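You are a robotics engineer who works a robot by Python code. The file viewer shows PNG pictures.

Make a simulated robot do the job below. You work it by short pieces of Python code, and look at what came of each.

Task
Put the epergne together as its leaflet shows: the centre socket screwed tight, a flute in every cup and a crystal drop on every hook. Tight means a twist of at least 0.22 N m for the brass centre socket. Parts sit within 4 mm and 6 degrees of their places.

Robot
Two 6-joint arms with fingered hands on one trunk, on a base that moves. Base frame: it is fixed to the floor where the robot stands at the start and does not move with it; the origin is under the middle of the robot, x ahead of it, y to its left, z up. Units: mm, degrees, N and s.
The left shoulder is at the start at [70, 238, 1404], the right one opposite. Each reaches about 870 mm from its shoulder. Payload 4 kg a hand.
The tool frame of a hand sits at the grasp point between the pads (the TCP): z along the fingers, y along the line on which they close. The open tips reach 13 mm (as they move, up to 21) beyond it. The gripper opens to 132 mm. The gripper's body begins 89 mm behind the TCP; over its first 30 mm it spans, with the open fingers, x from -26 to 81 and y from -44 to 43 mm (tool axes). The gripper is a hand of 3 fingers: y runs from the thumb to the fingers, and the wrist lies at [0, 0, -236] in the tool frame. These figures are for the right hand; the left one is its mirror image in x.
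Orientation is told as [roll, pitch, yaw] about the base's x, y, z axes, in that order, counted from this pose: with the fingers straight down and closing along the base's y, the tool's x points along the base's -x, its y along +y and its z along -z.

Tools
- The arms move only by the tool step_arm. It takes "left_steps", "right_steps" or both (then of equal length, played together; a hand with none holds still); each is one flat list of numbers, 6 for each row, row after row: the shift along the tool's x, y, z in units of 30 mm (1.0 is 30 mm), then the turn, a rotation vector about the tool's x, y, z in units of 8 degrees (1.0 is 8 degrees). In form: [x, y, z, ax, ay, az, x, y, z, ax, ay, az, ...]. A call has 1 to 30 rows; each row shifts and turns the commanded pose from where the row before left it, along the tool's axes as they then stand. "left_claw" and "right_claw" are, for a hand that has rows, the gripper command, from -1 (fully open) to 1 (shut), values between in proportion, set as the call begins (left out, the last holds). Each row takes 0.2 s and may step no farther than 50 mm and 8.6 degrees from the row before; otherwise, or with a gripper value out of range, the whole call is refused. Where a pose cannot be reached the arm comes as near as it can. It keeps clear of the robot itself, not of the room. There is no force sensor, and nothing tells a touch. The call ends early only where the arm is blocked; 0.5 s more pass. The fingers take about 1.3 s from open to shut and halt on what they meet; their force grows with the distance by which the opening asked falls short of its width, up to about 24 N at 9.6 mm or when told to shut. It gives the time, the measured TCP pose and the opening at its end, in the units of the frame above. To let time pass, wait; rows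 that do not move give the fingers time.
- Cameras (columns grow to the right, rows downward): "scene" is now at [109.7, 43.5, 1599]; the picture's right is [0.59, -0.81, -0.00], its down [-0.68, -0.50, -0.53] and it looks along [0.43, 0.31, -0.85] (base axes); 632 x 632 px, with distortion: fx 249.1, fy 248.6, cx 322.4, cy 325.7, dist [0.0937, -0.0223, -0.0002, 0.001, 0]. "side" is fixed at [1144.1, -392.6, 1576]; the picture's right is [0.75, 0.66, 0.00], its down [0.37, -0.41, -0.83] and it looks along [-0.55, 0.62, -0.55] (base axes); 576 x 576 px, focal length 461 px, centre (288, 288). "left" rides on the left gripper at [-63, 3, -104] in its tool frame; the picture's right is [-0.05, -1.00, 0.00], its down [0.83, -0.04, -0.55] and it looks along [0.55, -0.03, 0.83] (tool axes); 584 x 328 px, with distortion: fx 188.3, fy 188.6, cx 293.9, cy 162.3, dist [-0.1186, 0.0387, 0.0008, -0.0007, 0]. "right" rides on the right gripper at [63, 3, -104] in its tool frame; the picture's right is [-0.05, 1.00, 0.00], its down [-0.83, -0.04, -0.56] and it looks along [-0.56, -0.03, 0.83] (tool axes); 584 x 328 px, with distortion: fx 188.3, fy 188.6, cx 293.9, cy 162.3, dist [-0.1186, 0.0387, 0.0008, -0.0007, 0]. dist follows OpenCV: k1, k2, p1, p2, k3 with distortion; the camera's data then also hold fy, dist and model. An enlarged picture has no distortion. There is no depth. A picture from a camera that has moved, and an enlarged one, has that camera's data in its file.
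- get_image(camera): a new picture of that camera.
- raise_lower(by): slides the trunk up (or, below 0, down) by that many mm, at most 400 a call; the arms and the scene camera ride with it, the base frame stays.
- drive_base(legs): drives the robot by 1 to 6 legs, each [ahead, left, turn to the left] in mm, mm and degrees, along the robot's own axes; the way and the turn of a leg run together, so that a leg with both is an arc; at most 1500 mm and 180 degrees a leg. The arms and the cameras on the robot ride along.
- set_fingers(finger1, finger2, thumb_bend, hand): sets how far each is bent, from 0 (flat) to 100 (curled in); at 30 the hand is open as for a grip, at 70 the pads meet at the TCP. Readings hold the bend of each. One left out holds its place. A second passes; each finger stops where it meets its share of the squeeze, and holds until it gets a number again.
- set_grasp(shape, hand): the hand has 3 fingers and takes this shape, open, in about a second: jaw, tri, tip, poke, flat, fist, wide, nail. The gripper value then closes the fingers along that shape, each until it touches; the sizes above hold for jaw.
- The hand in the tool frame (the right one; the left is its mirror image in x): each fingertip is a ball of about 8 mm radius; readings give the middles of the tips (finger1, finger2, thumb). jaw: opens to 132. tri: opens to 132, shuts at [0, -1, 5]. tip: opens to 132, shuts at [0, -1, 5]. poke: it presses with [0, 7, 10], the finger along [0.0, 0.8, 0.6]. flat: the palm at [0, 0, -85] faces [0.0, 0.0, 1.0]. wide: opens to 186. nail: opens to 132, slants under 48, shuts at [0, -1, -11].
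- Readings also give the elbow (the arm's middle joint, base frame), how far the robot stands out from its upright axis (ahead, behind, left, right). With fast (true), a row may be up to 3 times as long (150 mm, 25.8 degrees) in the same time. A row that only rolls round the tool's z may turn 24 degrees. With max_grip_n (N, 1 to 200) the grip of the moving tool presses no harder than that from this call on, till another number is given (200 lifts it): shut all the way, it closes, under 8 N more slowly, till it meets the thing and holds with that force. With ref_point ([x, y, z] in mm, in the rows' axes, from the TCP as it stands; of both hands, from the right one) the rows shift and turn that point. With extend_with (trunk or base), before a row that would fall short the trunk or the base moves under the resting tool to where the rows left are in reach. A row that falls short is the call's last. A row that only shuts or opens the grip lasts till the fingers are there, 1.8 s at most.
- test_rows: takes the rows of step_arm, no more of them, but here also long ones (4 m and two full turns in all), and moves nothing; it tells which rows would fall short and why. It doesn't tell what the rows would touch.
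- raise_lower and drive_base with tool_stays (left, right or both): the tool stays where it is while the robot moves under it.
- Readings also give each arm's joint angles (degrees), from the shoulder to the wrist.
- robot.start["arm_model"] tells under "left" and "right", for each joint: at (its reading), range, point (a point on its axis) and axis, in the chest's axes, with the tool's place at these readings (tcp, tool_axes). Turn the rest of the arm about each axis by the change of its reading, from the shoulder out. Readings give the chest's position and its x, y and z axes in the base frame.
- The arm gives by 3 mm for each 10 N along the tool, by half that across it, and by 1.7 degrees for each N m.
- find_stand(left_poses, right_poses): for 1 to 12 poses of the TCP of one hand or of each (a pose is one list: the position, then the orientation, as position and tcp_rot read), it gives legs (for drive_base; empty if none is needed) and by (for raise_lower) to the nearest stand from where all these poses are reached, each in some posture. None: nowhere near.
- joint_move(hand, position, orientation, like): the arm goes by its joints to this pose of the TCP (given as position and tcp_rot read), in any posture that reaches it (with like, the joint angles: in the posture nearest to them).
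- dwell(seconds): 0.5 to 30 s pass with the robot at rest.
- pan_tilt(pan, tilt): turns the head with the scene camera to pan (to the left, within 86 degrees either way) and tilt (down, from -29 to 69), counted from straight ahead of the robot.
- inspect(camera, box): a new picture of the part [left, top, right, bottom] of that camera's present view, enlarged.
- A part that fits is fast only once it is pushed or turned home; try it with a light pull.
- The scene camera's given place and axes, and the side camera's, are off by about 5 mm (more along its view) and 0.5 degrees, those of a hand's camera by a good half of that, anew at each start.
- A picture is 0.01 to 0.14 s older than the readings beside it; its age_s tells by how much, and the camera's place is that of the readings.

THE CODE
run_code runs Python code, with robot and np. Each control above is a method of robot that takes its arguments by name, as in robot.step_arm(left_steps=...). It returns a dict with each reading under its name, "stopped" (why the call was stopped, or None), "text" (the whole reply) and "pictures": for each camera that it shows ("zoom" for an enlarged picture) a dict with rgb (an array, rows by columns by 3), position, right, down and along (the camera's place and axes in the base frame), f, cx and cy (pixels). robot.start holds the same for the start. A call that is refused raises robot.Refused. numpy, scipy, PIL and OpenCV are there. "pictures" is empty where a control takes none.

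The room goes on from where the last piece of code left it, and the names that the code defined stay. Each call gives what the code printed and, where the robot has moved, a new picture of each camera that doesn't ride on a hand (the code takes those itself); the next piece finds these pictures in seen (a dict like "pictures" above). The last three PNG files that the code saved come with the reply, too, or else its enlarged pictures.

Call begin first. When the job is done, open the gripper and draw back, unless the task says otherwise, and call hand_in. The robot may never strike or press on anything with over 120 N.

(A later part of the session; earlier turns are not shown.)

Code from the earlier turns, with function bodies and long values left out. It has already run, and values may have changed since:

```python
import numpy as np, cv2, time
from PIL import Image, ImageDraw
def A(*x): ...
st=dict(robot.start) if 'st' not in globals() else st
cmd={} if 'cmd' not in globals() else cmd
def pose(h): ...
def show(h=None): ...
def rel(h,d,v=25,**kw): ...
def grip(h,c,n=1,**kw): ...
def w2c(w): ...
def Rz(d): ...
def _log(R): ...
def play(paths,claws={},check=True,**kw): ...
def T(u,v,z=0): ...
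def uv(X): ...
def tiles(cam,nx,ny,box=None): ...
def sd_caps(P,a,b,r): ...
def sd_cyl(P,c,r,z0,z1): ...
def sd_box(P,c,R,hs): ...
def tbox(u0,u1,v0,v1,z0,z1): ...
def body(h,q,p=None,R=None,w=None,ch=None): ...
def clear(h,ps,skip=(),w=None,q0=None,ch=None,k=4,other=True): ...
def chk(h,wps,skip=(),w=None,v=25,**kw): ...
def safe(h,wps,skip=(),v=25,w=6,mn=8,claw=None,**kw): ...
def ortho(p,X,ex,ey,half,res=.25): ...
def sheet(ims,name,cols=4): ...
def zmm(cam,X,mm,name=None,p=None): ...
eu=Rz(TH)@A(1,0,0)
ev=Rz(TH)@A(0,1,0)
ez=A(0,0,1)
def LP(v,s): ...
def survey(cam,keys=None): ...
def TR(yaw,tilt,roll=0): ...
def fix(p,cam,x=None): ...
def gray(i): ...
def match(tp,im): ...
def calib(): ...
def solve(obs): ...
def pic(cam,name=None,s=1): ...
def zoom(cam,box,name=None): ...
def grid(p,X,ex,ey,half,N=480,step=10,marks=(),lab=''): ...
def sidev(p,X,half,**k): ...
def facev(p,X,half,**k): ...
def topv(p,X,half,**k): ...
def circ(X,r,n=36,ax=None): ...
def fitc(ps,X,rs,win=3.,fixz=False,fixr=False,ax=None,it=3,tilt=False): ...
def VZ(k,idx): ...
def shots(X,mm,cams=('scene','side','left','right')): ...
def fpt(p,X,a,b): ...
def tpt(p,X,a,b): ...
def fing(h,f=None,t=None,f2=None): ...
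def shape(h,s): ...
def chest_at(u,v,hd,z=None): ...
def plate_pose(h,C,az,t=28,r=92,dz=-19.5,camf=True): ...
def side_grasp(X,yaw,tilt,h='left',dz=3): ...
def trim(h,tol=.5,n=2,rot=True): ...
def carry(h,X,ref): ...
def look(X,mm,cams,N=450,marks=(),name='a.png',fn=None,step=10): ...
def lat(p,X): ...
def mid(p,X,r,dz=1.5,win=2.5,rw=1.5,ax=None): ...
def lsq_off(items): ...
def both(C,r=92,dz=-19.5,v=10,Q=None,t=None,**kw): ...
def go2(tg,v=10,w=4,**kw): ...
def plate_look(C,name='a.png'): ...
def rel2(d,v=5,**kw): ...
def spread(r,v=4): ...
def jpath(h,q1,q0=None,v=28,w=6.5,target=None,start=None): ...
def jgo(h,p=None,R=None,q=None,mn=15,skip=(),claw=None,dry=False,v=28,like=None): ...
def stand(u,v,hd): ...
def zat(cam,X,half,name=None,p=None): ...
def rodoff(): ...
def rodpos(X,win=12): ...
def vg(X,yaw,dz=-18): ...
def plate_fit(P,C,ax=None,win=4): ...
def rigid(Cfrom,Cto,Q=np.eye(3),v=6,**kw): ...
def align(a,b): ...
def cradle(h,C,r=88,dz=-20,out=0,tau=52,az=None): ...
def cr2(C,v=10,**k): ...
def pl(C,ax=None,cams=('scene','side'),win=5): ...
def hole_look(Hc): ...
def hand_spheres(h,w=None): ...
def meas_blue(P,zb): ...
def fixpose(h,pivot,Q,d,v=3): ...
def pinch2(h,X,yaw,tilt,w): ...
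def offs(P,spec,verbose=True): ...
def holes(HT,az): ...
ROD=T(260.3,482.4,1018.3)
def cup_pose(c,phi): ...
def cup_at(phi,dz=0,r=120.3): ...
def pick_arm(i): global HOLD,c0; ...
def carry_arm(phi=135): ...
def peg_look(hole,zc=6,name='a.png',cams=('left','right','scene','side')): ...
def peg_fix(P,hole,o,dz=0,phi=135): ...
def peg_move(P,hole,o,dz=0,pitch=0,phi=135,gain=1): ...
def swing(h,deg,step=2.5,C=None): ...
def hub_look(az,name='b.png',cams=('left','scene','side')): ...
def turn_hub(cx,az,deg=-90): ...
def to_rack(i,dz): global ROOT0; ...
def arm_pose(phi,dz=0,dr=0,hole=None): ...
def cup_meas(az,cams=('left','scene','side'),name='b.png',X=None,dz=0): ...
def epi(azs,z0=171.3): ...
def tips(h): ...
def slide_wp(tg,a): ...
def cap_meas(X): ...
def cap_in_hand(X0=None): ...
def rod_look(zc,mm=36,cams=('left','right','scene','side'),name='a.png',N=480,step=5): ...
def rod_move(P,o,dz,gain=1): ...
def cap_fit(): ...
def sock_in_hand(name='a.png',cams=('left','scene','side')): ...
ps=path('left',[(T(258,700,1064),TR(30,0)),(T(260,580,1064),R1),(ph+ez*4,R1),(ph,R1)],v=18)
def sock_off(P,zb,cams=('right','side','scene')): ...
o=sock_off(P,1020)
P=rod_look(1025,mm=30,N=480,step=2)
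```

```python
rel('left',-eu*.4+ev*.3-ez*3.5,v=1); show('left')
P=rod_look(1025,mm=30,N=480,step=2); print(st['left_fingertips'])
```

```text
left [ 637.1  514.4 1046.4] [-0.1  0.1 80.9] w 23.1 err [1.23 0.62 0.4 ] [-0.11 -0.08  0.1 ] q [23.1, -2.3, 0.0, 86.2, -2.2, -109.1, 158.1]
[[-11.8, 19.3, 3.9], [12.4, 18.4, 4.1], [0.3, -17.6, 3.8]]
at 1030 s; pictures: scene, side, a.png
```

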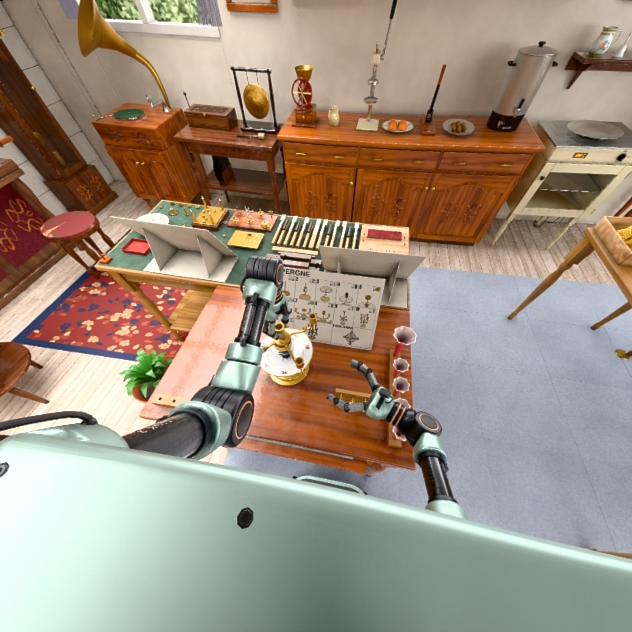

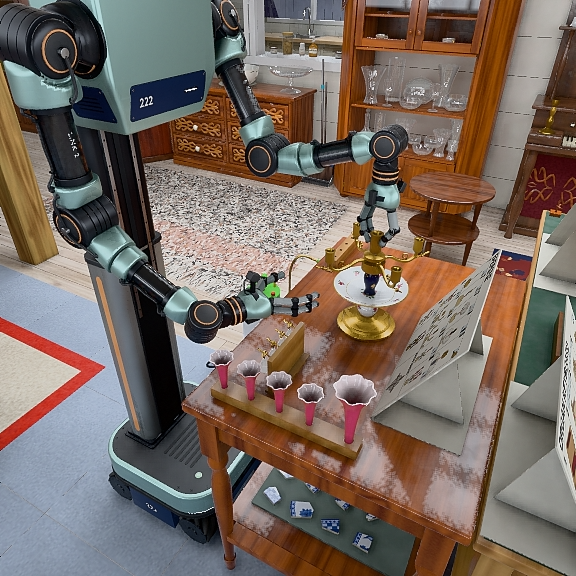

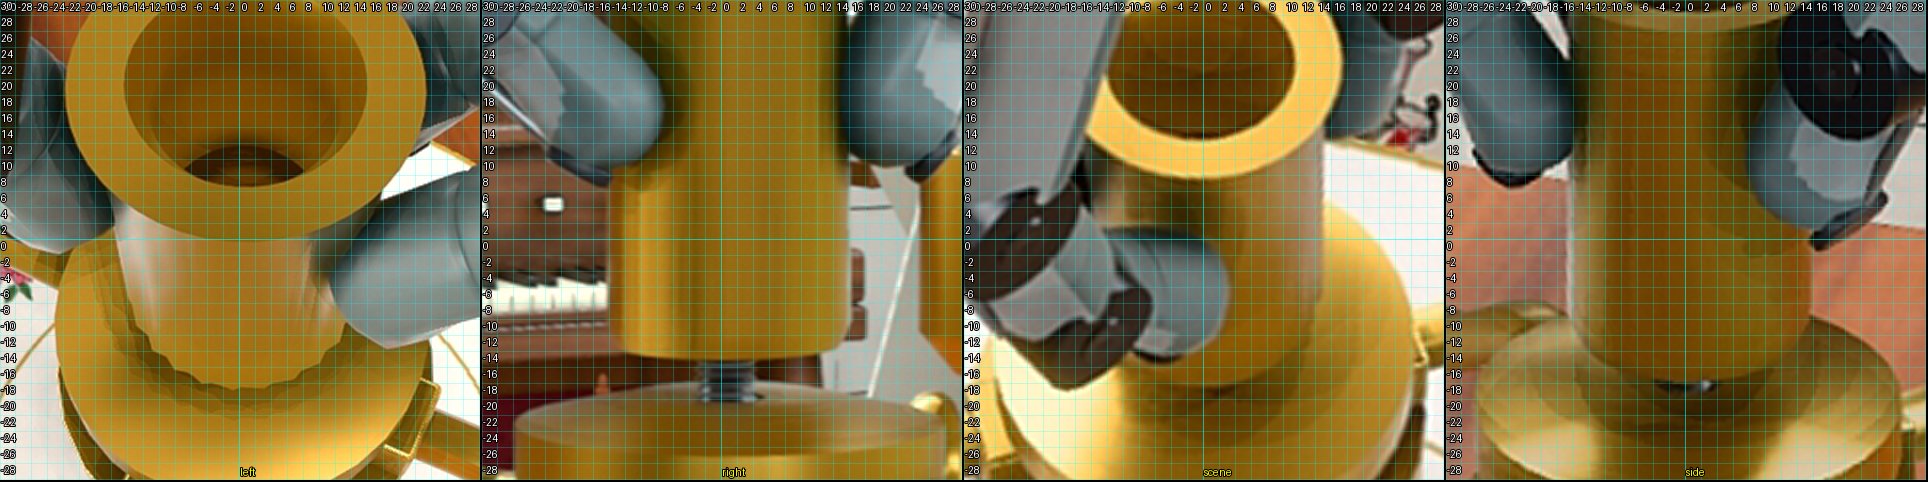

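```python
rel('left',-ez*3,v=1); show('left')
P=rod_look(1025,mm=30,N=480,step=2); print(st['left_fingertips'])
```

```text
left [ 636.1  514.8 1045.3] [-0.1  0.  80.9] w 23.2 err [0.23 1.02 2.3 ] [-0.02 -0.1   0.1 ] q [22.9, -2.2, 0.0, 86.2, -2.1, -108.8, 158.1]
[[-11.8, 19.3, 3.9], [12.1, 18.1, 4.0], [0.6, -18.7, 3.8]]
at 1031 s; pictures: scene, side, a.png
```

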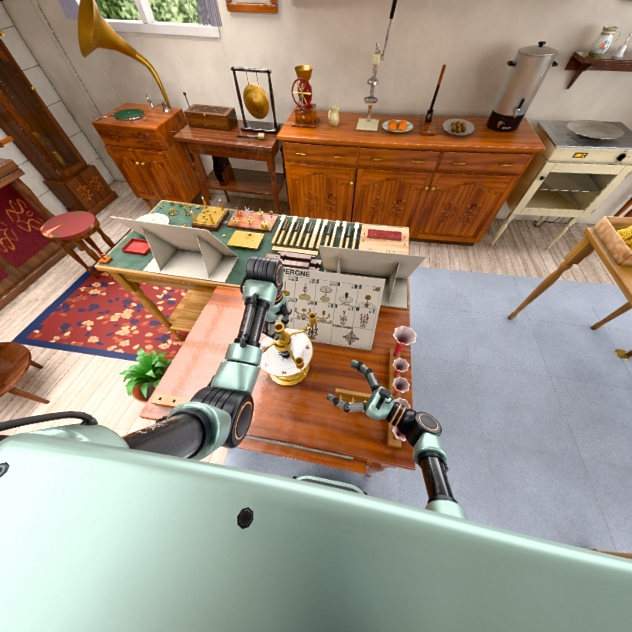

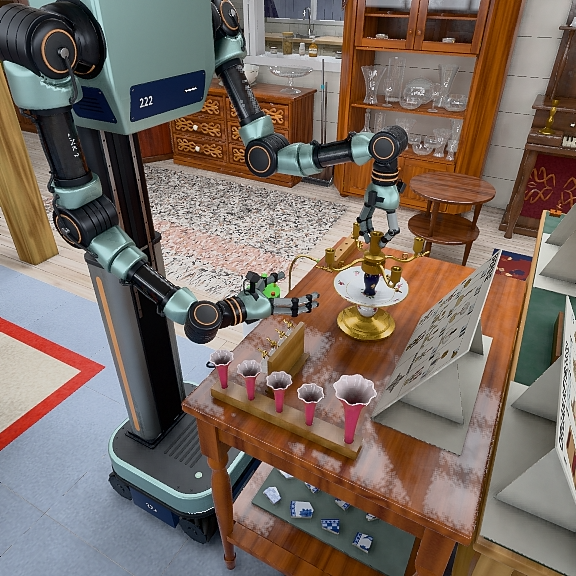

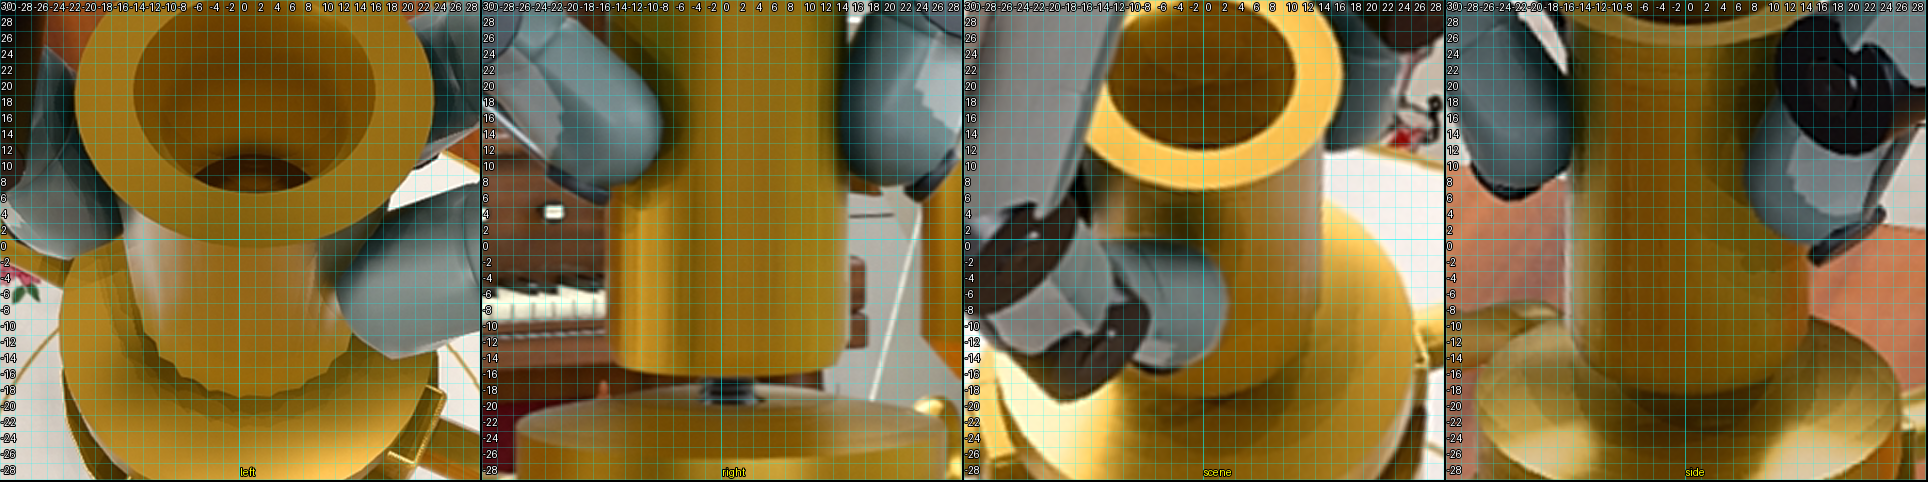

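```python
def ccentre(t):
    t=A(t)[:,:2]; M=2*(t[1:]-t[0]); b=(t[1:]**2).sum(1)-(t[0]**2).sum(); c=np.linalg.solve(M,b); return A(c[0],c[1],0),np.linalg.norm(t[0]-c)
print(ccentre(st['left_fingertips']))
p,R=cmd['left']; AX=p+R@A(-.6,2.2,0); print(uv(AX),uv(ROD))
def screw(deg,dz=0,step=7.5,C=None,**kw):
    C=AX if C is None else C; p,R=cmd['left']; n=int(np.ceil(abs(deg)/step))+1; ws=np.ones(n); ws[0]=ws[-1]=.5; ss=np.cumsum(ws)/ws.sum()
    C=A(C[0],C[1],p[2]); return play({'left':[(C+Rz(deg*s)@(p-C)+ez*dz*s,Rz(deg*s)@R) for s in ss]},**kw)
screw(-150,-1.2); show('left'); print(st['left_fingertips'])
P=rod_look(1025,mm=30,N=480,step=2)
```

```text
(array([-0.69,  1.9 ,  0.  ]), np.float64(20.64164704801918))
[ 259.09  482.31 1043.  ] [ 260.3  482.4 1018.3]
left [ 631.   517.  1042.5] [  0.3   0.1 -69.1] w 22.9 err [-0.53  2.49  0.7 ] [ 0.2  -0.24  0.1 ] q [22.2, -2.0, 0.0, 87.0, -2.2, -108.9, 7.9]
[[-11.8, 19.3, 3.9], [12.2, 18.3, 5.2], [0.0, -17.8, 3.2]]
at 1036 s; pictures: scene, side, a.png
```

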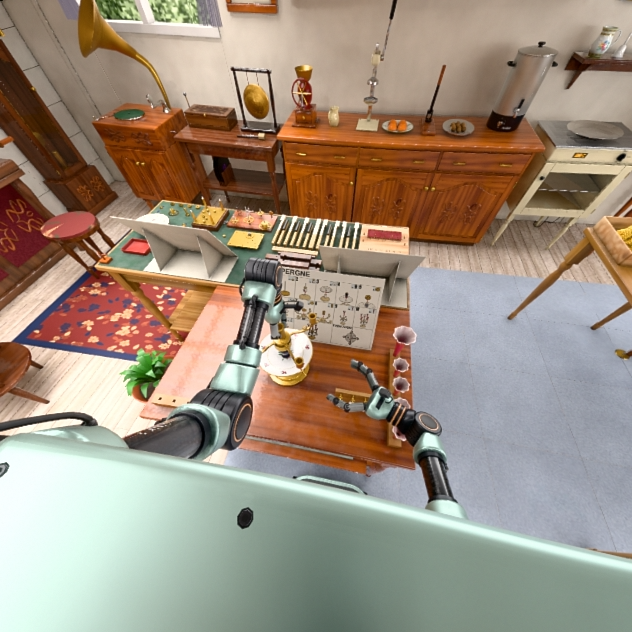

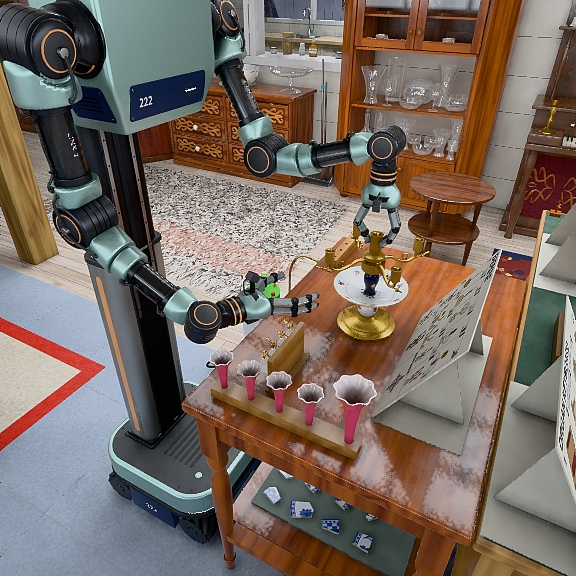

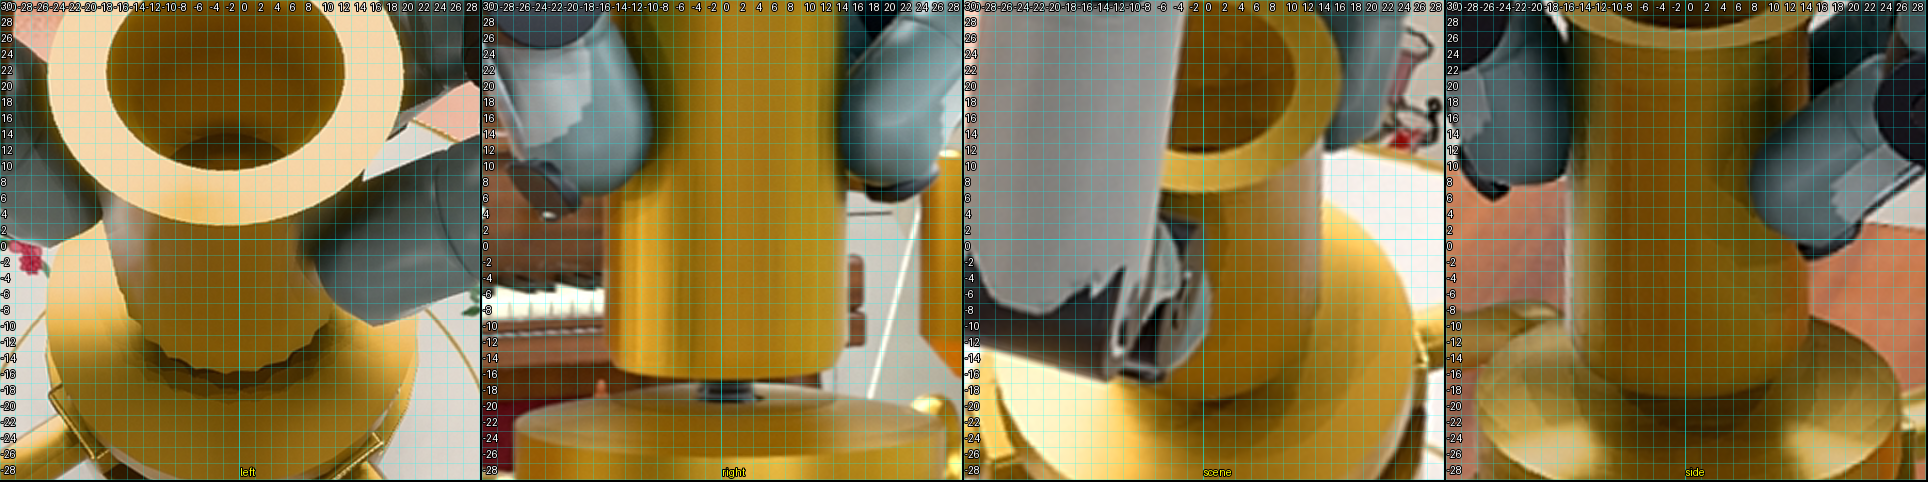

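```python
screw(-170,-.6); show('left'); print(st['left_fingertips'])
grip('left',w2c(46),n=2); show('left')
P=rod_look(1025,mm=30,N=480,step=2)
def gap_view(name='b.png'):
    X=A(ROD[0],ROD[1],1008); z=zmm('right',X,30); im=facev(z,X,30,N=900,step=1,lab='right')[300:600]; Image.fromarray(im).save(name); return im
g0=gap_view()
```

```text
left [ 636.8  516.2 1042.4] [  0.1  -0.1 120.9] w 22.8 err [0.81 0.86 1.2 ] [0.03 0.14 0.1 ] q [23.2, -2.1, 0.0, 85.3, -2.1, -108.6, -161.9]
[[-11.8, 19.3, 3.9], [12.2, 18.3, 5.2], [0.0, -17.8, 3.2]]
left [ 635.9  516.6 1041.2] [  0.1  -0.1 120.9] w 47.4 err [-0.09  1.26  0.  ] [0.03 0.14 0.1 ] q [23.1, -2.1, 0.0, 85.2, -2.1, -108.3, -162.0]
at 1042 s; pictures: scene, side, a.png, b.png
```

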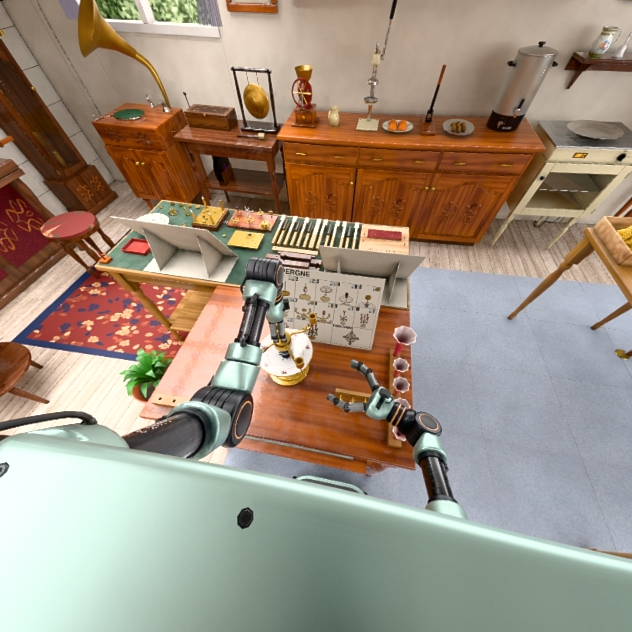

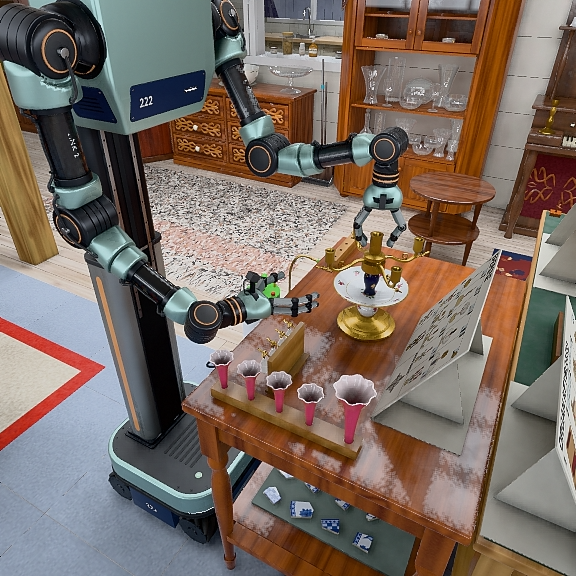

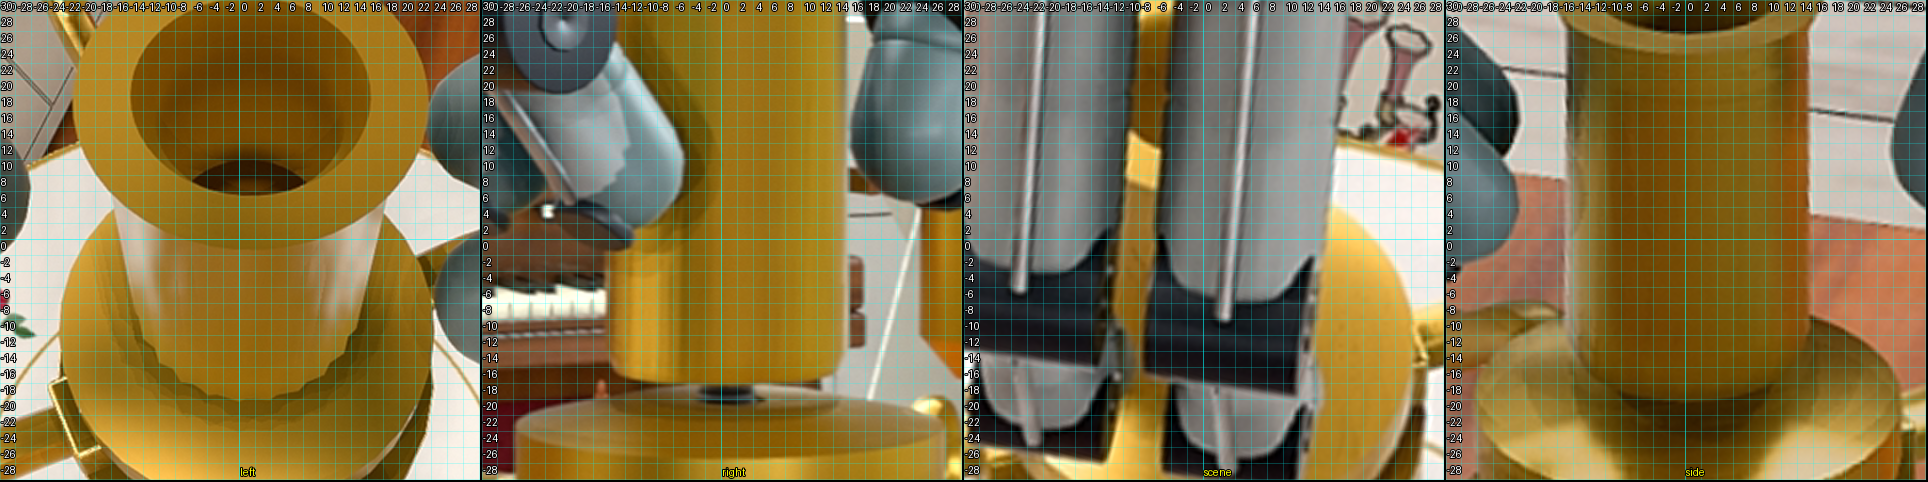

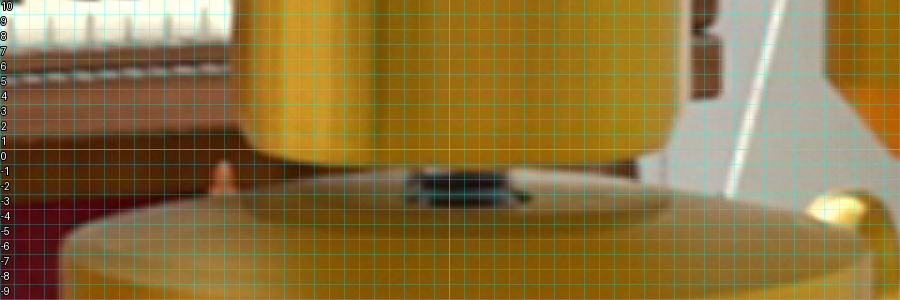

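```python
def stroke(n=12,deg=-320,dz=-1.1,rewind=320):
    screw(rewind,0,step=8.3); grip('left',1,n=1,max_grip_n=n); grip('left',1,n=2); t=st['left_fingertips']; print('grip',ccentre(t)); 
    screw(deg,dz); show('left'); grip('left',w2c(46),n=2)
def arms_az():
    out=[]
    for a in (133.5,313.5):
        try: out.append(cup_meas(a,cams=('scene','side') if a>200 else ('right','side'),name=None,dz=3)[1])
        except Exception as e: print(e)
    return out
stroke(); g1=gap_view(); cup_meas(313.5,cams=('scene','side'),name=None,dz=3)
stroke(); g2=gap_view(); cup_meas(313.5,cams=('scene','side'),name=None,dz=3)
sheet([g0,g1,g2],'b.png',1)
```

```text
grip (array([-1.28,  2.53,  0.  ]), np.float64(20.348518000406813))
left [ 636.1  516.6 1041. ] [  0.2  -0.2 121. ] w 21.8 err [0.11 1.26 0.9 ] [0.07 0.27 0.2 ] q [23.0, -2.1, 0.0, 85.4, -2.1, -108.3, -161.7]
cup r 119.2 az 313.5 z 1029.8 (array([13.48,  9.39]), np.float64(0.91))
grip (array([-0.49,  1.89,  0.  ]), np.float64(21.232123195930686))
left [ 636.1  514.9 1040. ] [ -0.2   0.  121.5] w 20.7 err [ 0.11 -0.44  1.  ] [ 0.1  -0.17  0.7 ] q [22.8, -1.9, 0.0, 85.4, -1.9, -108.0, -161.4]
cup r 122.6 az 312.6 z 1032.1 (array([13.42,  9.4 ]), np.float64(0.6))
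at 1087 s; pictures: scene, side, b.png
```

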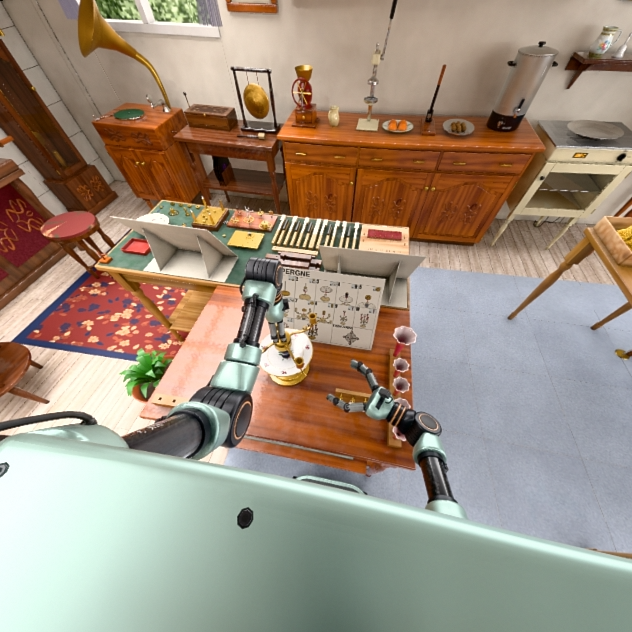

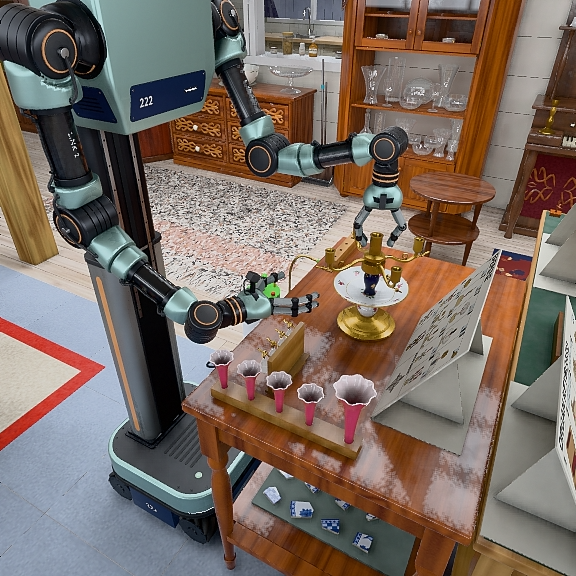

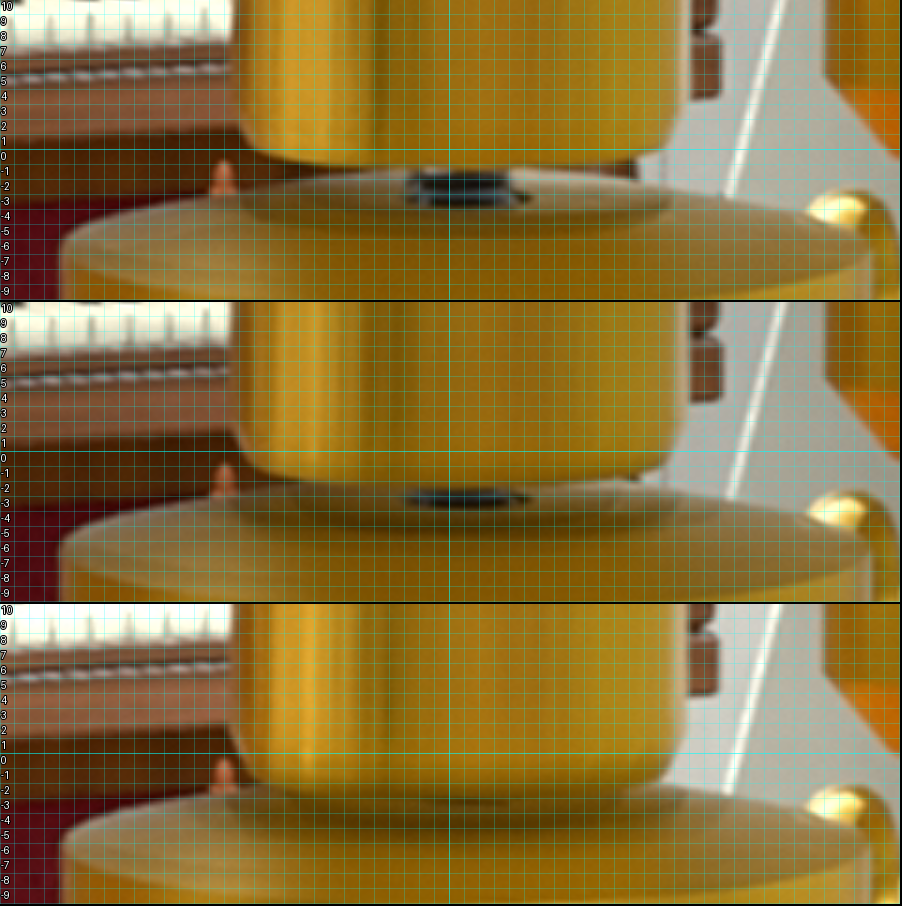

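```python
def yawerr():
    p,R=pose('left'); return np.degrees(_log(R@cmd['left'][1].T))[2]
def sock_pic(lab=''):
    p,R=pose('left'); z=zoom('left',[294-80,150-45-35,294+80,150+45-35]); im=Image.fromarray(z['rgb']); ImageDraw.Draw(im).text((5,5),lab,fill=(255,255,0)); return np.array(im)
screw(320,0,step=8.3); print('free',yawerr()); grip('left',1,n=1,max_grip_n=12); grip('left',1,n=2); print(st['left_fingertips'],yawerr())
ims=[sock_pic('0')]
for k in range(5):
    screw(-9,-.03,step=3); print(k,round(yawerr(),2),st['left_fingertips']); ims.append(sock_pic(str(9*(k+1))))
sheet(ims,'a.png',3); g3=gap_view(); sheet([g2,g3],'b.png',1)
```

```text
free 0.8999997715350821
[[-11.8, 18.1, 5.5], [12.5, 17.1, 5.1], [0.3, -20.2, 4.3]] 0.6000869618442378
0 1.1 [[-11.8, 18.1, 5.5], [12.5, 17.1, 5.1], [0.3, -20.2, 4.3]]
1 1.0 [[-11.3, 17.4, 4.9], [12.5, 17.1, 5.1], [0.3, -20.2, 4.3]]
2 1.1 [[-11.3, 17.4, 4.9], [12.5, 17.1, 5.1], [0.3, -20.2, 4.3]]
3 1.2 [[-12.0, 19.0, 5.0], [12.5, 17.1, 5.1], [0.3, -20.2, 4.3]]
4 1.3 [[-12.0, 19.0, 5.0], [12.5, 17.1, 5.1], [0.3, -20.2, 4.3]]
at 1103 s; pictures: scene, side, a.png, b.png
```

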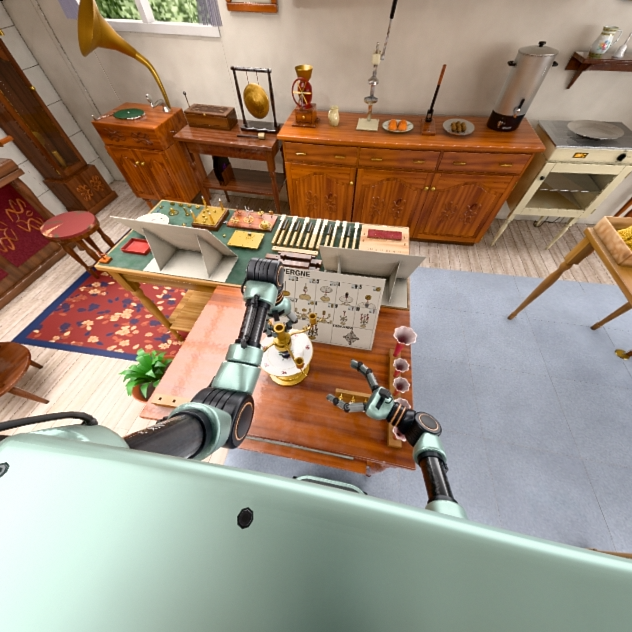

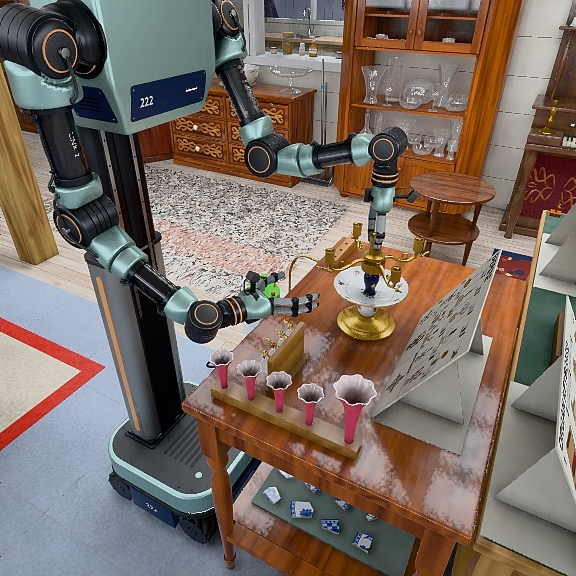

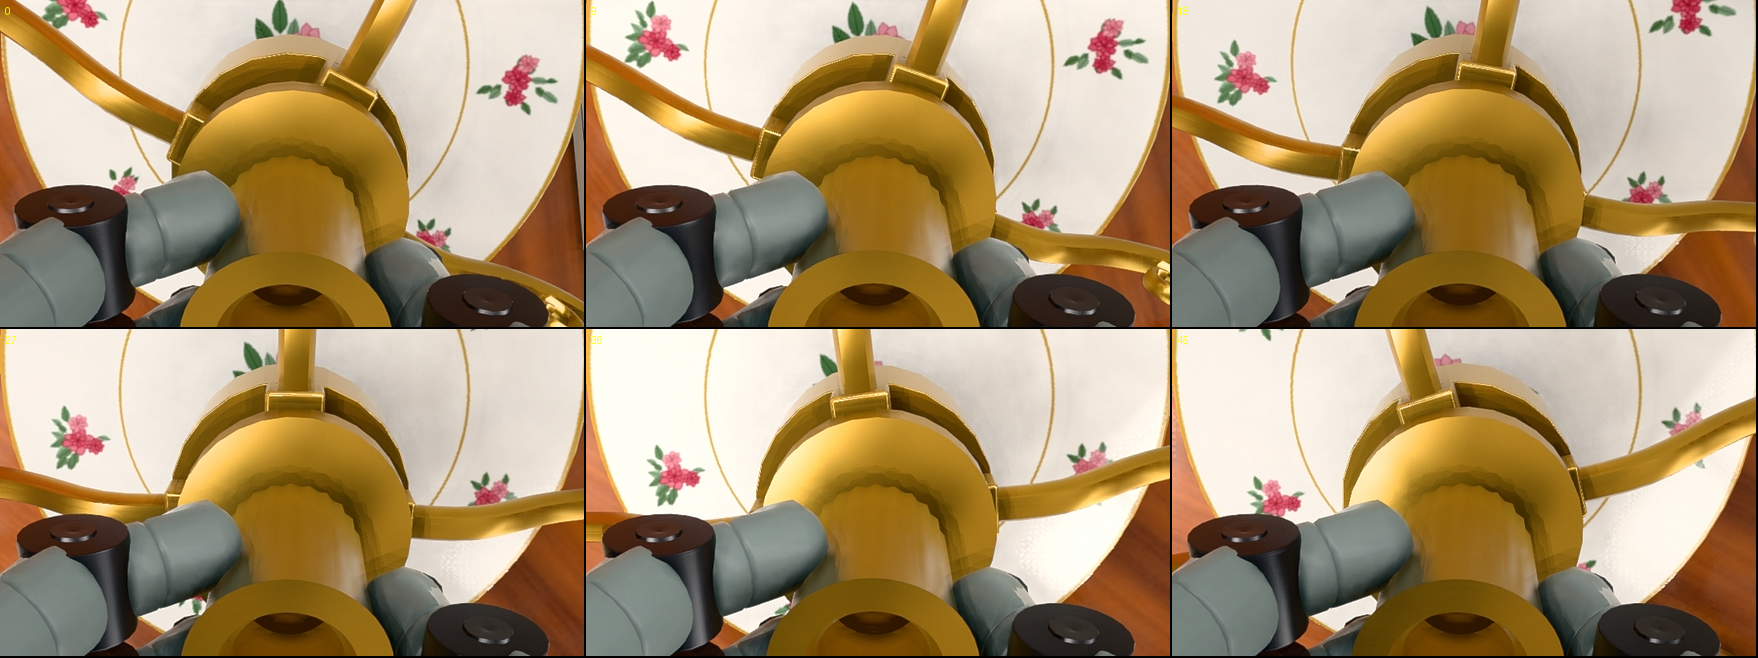

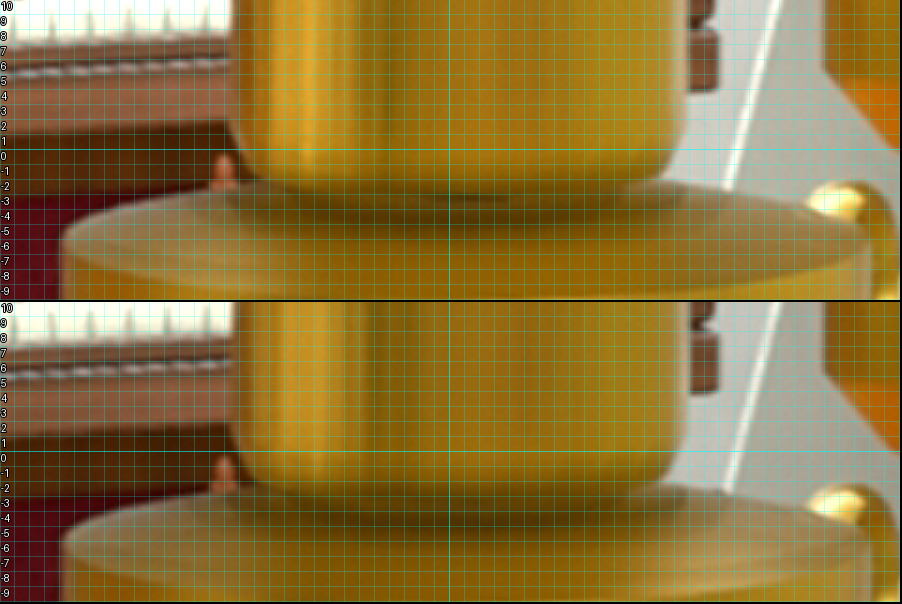

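```python
def sock_pic(lab=''):
    z=zoom('left',[294-40,128-22,294+40,128+23]); im=Image.fromarray(z['rgb']); ImageDraw.Draw(im).text((5,5),lab,fill=(255,255,0)); return np.array(im)
ims=[sock_pic('45')]; tot=45
for k in range(8):
    screw(-18,-.06,step=4.5); tot+=18; print(tot,round(yawerr(),2),st['left_fingertips']); ims.append(sock_pic(str(tot)))
sheet(ims,'a.png',3); g4=gap_view(); sheet([g3,g4],'b.png',1); cup_meas(313.5,cams=('scene','side'),name=None,dz=3)
```

```text
63 1.0 [[-12.0, 19.0, 5.0], [12.5, 17.1, 5.1], [0.3, -20.2, 4.3]]
81 0.9 [[-12.0, 19.0, 5.0], [12.5, 17.1, 5.1], [0.3, -20.2, 4.3]]
99 0.8 [[-12.3, 18.5, 5.5], [12.5, 17.1, 5.1], [-0.2, -19.2, 3.8]]
117 0.9 [[-12.3, 18.5, 5.5], [12.5, 17.1, 5.1], [-0.2, -19.2, 3.8]]
135 0.9 [[-12.3, 18.5, 5.5], [12.5, 17.1, 5.1], [-0.2, -19.2, 3.8]]
153 1.0 [[-12.3, 18.5, 5.5], [12.5, 17.1, 5.1], [-0.2, -19.2, 3.8]]
171 1.0 [[-12.3, 18.5, 5.5], [12.5, 17.1, 5.1], [-0.2, -19.2, 3.8]]
189 0.8 [[-12.3, 18.5, 5.5], [12.5, 17.1, 5.1], [-0.2, -19.2, 3.8]]
cup r 122.5 az 312.6 z 1032.1 (array([13.44,  9.42]), np.float64(0.6))
at 1113 s; pictures: scene, side, a.png, b.png
```

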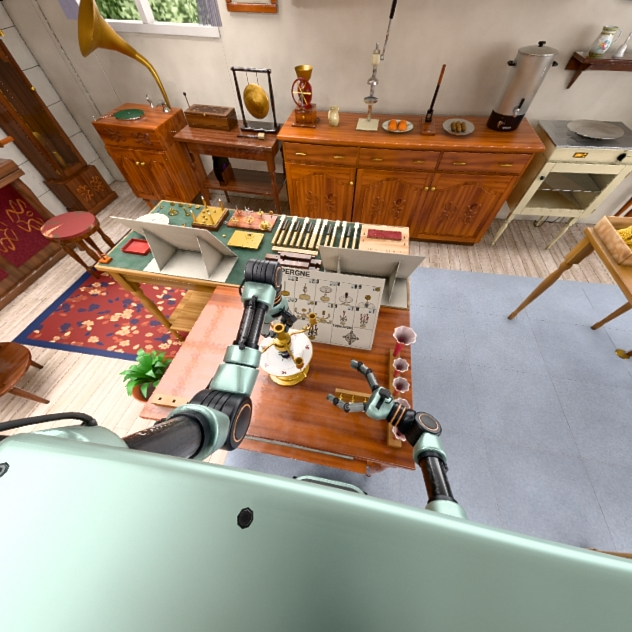

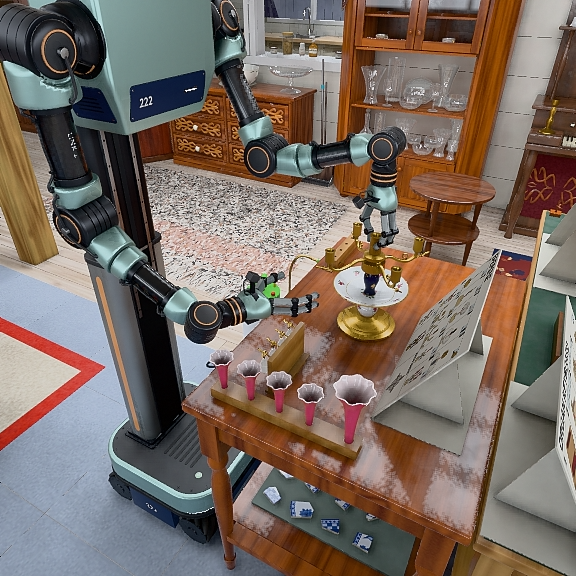

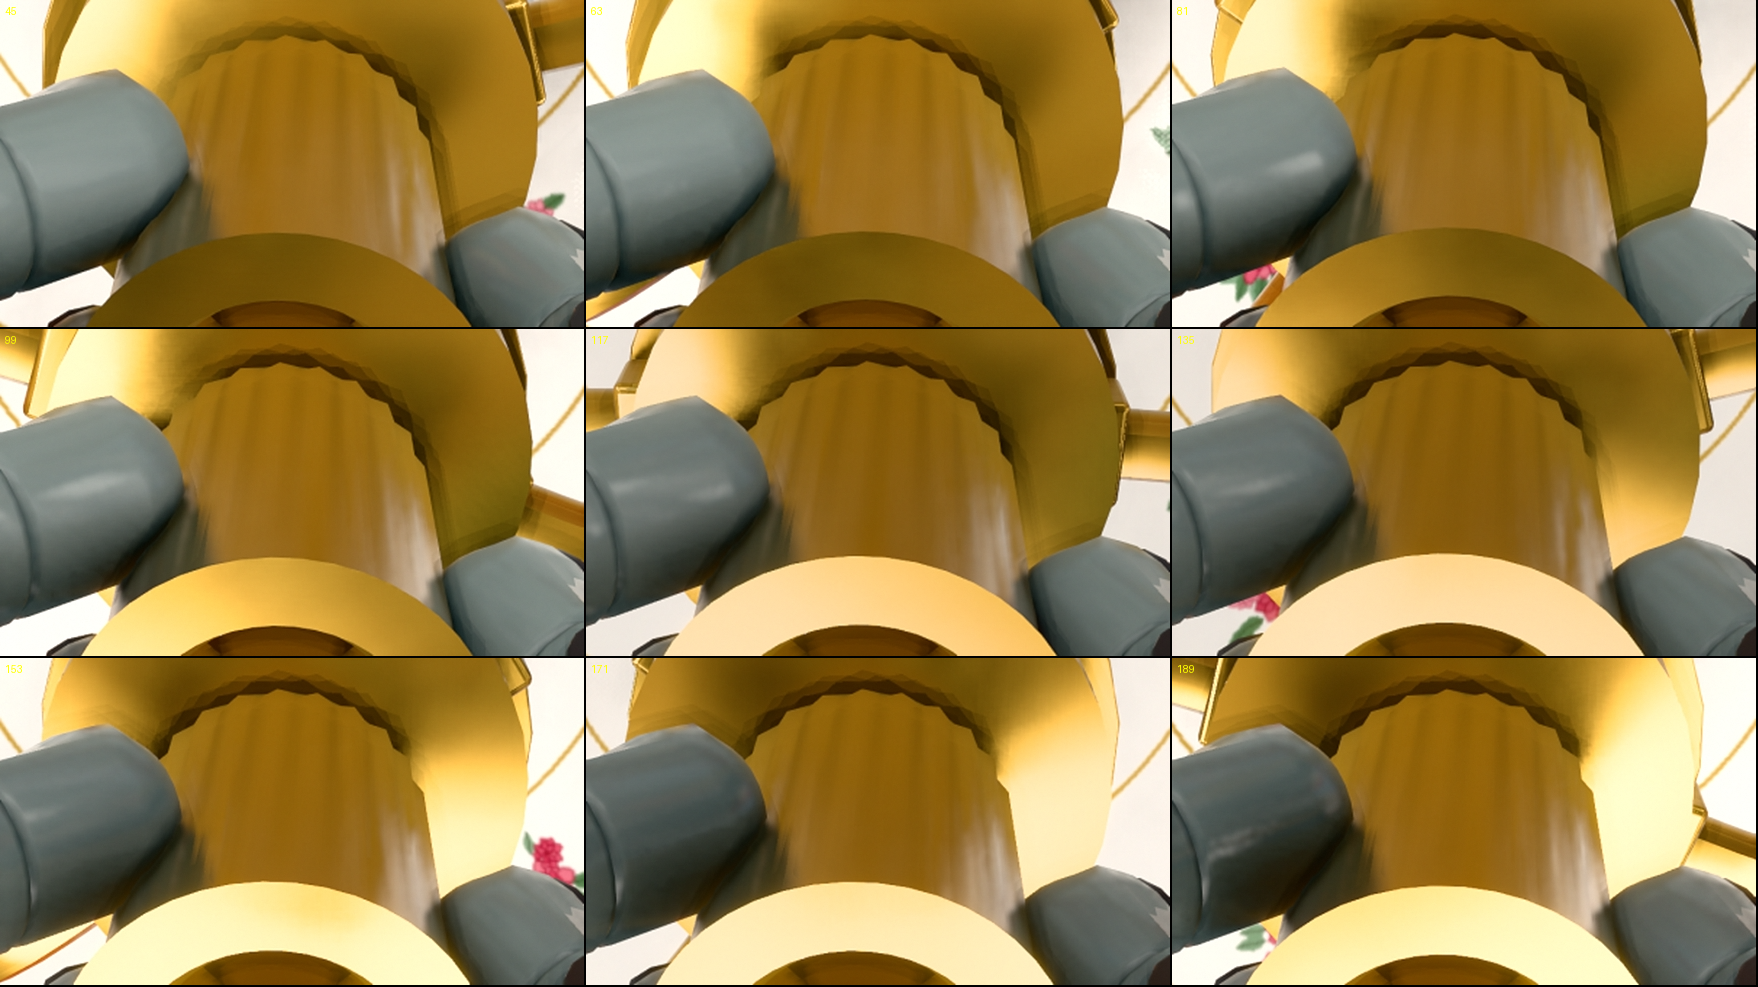

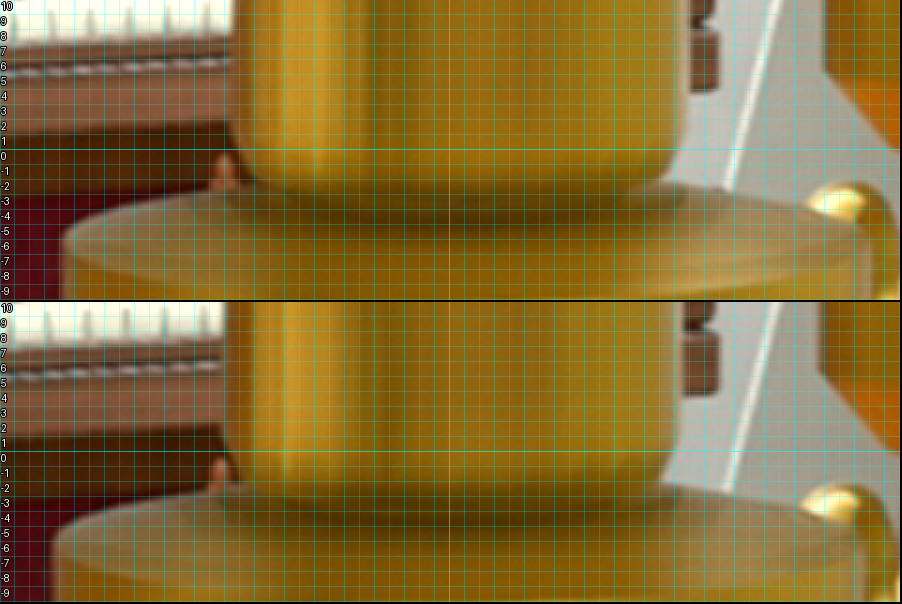

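```python
ims=[sock_pic(str(tot))]
for k in range(11):
    screw(-7,-.02,step=3.5); tot+=7; print(tot,round(yawerr(),2),st['left_fingertips']); ims.append(sock_pic(str(tot))[:200])
sheet([i[:200] for i in ims],'a.png',3); g5=gap_view(); sheet([g4,g5],'b.png',1); show('left')
```

```text
196 0.9 [[-12.3, 18.5, 5.5], [12.5, 17.1, 5.1], [-0.2, -19.1, 3.1]]
203 0.8 [[-11.4, 19.1, 6.1], [13.1, 18.8, 6.0], [-0.2, -19.1, 3.1]]
210 0.7 [[-11.4, 19.1, 6.1], [13.1, 18.8, 6.0], [-0.2, -19.1, 3.1]]
217 1.0 [[-12.2, 17.9, 5.6], [11.5, 18.5, 5.6], [-0.2, -19.1, 3.1]]
224 0.9 [[-12.2, 17.9, 5.6], [11.5, 18.5, 5.6], [-0.2, -19.1, 3.1]]
231 0.7 [[-12.2, 17.9, 5.6], [11.5, 18.5, 5.6], [-0.2, -19.1, 3.1]]
238 0.7 [[-12.2, 17.9, 5.6], [11.5, 18.5, 5.6], [-0.2, -19.1, 3.1]]
245 0.8 [[-12.2, 17.9, 5.6], [11.5, 18.5, 5.6], [-0.2, -19.1, 3.1]]
252 0.9 [[-12.2, 17.9, 5.6], [11.5, 18.5, 5.6], [-0.2, -19.1, 3.1]]
259 1.1 [[-12.2, 17.9, 5.6], [11.5, 18.5, 5.6], [-0.2, -19.1, 3.1]]
266 0.6 [[-12.0, 17.6, 4.6], [11.5, 18.5, 5.6], [-0.2, -19.1, 3.1]]
left [ 633.5  517.7 1040.5] [  0.   -0.1 175.4] w 21.3 err [-1.09  0.84  2.35] [0.01 0.1  0.6 ] q [22.6, -1.6, 0.0, 85.8, -1.5, -108.5, -107.4]
at 1123 s; pictures: scene, side, a.png, b.png
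```

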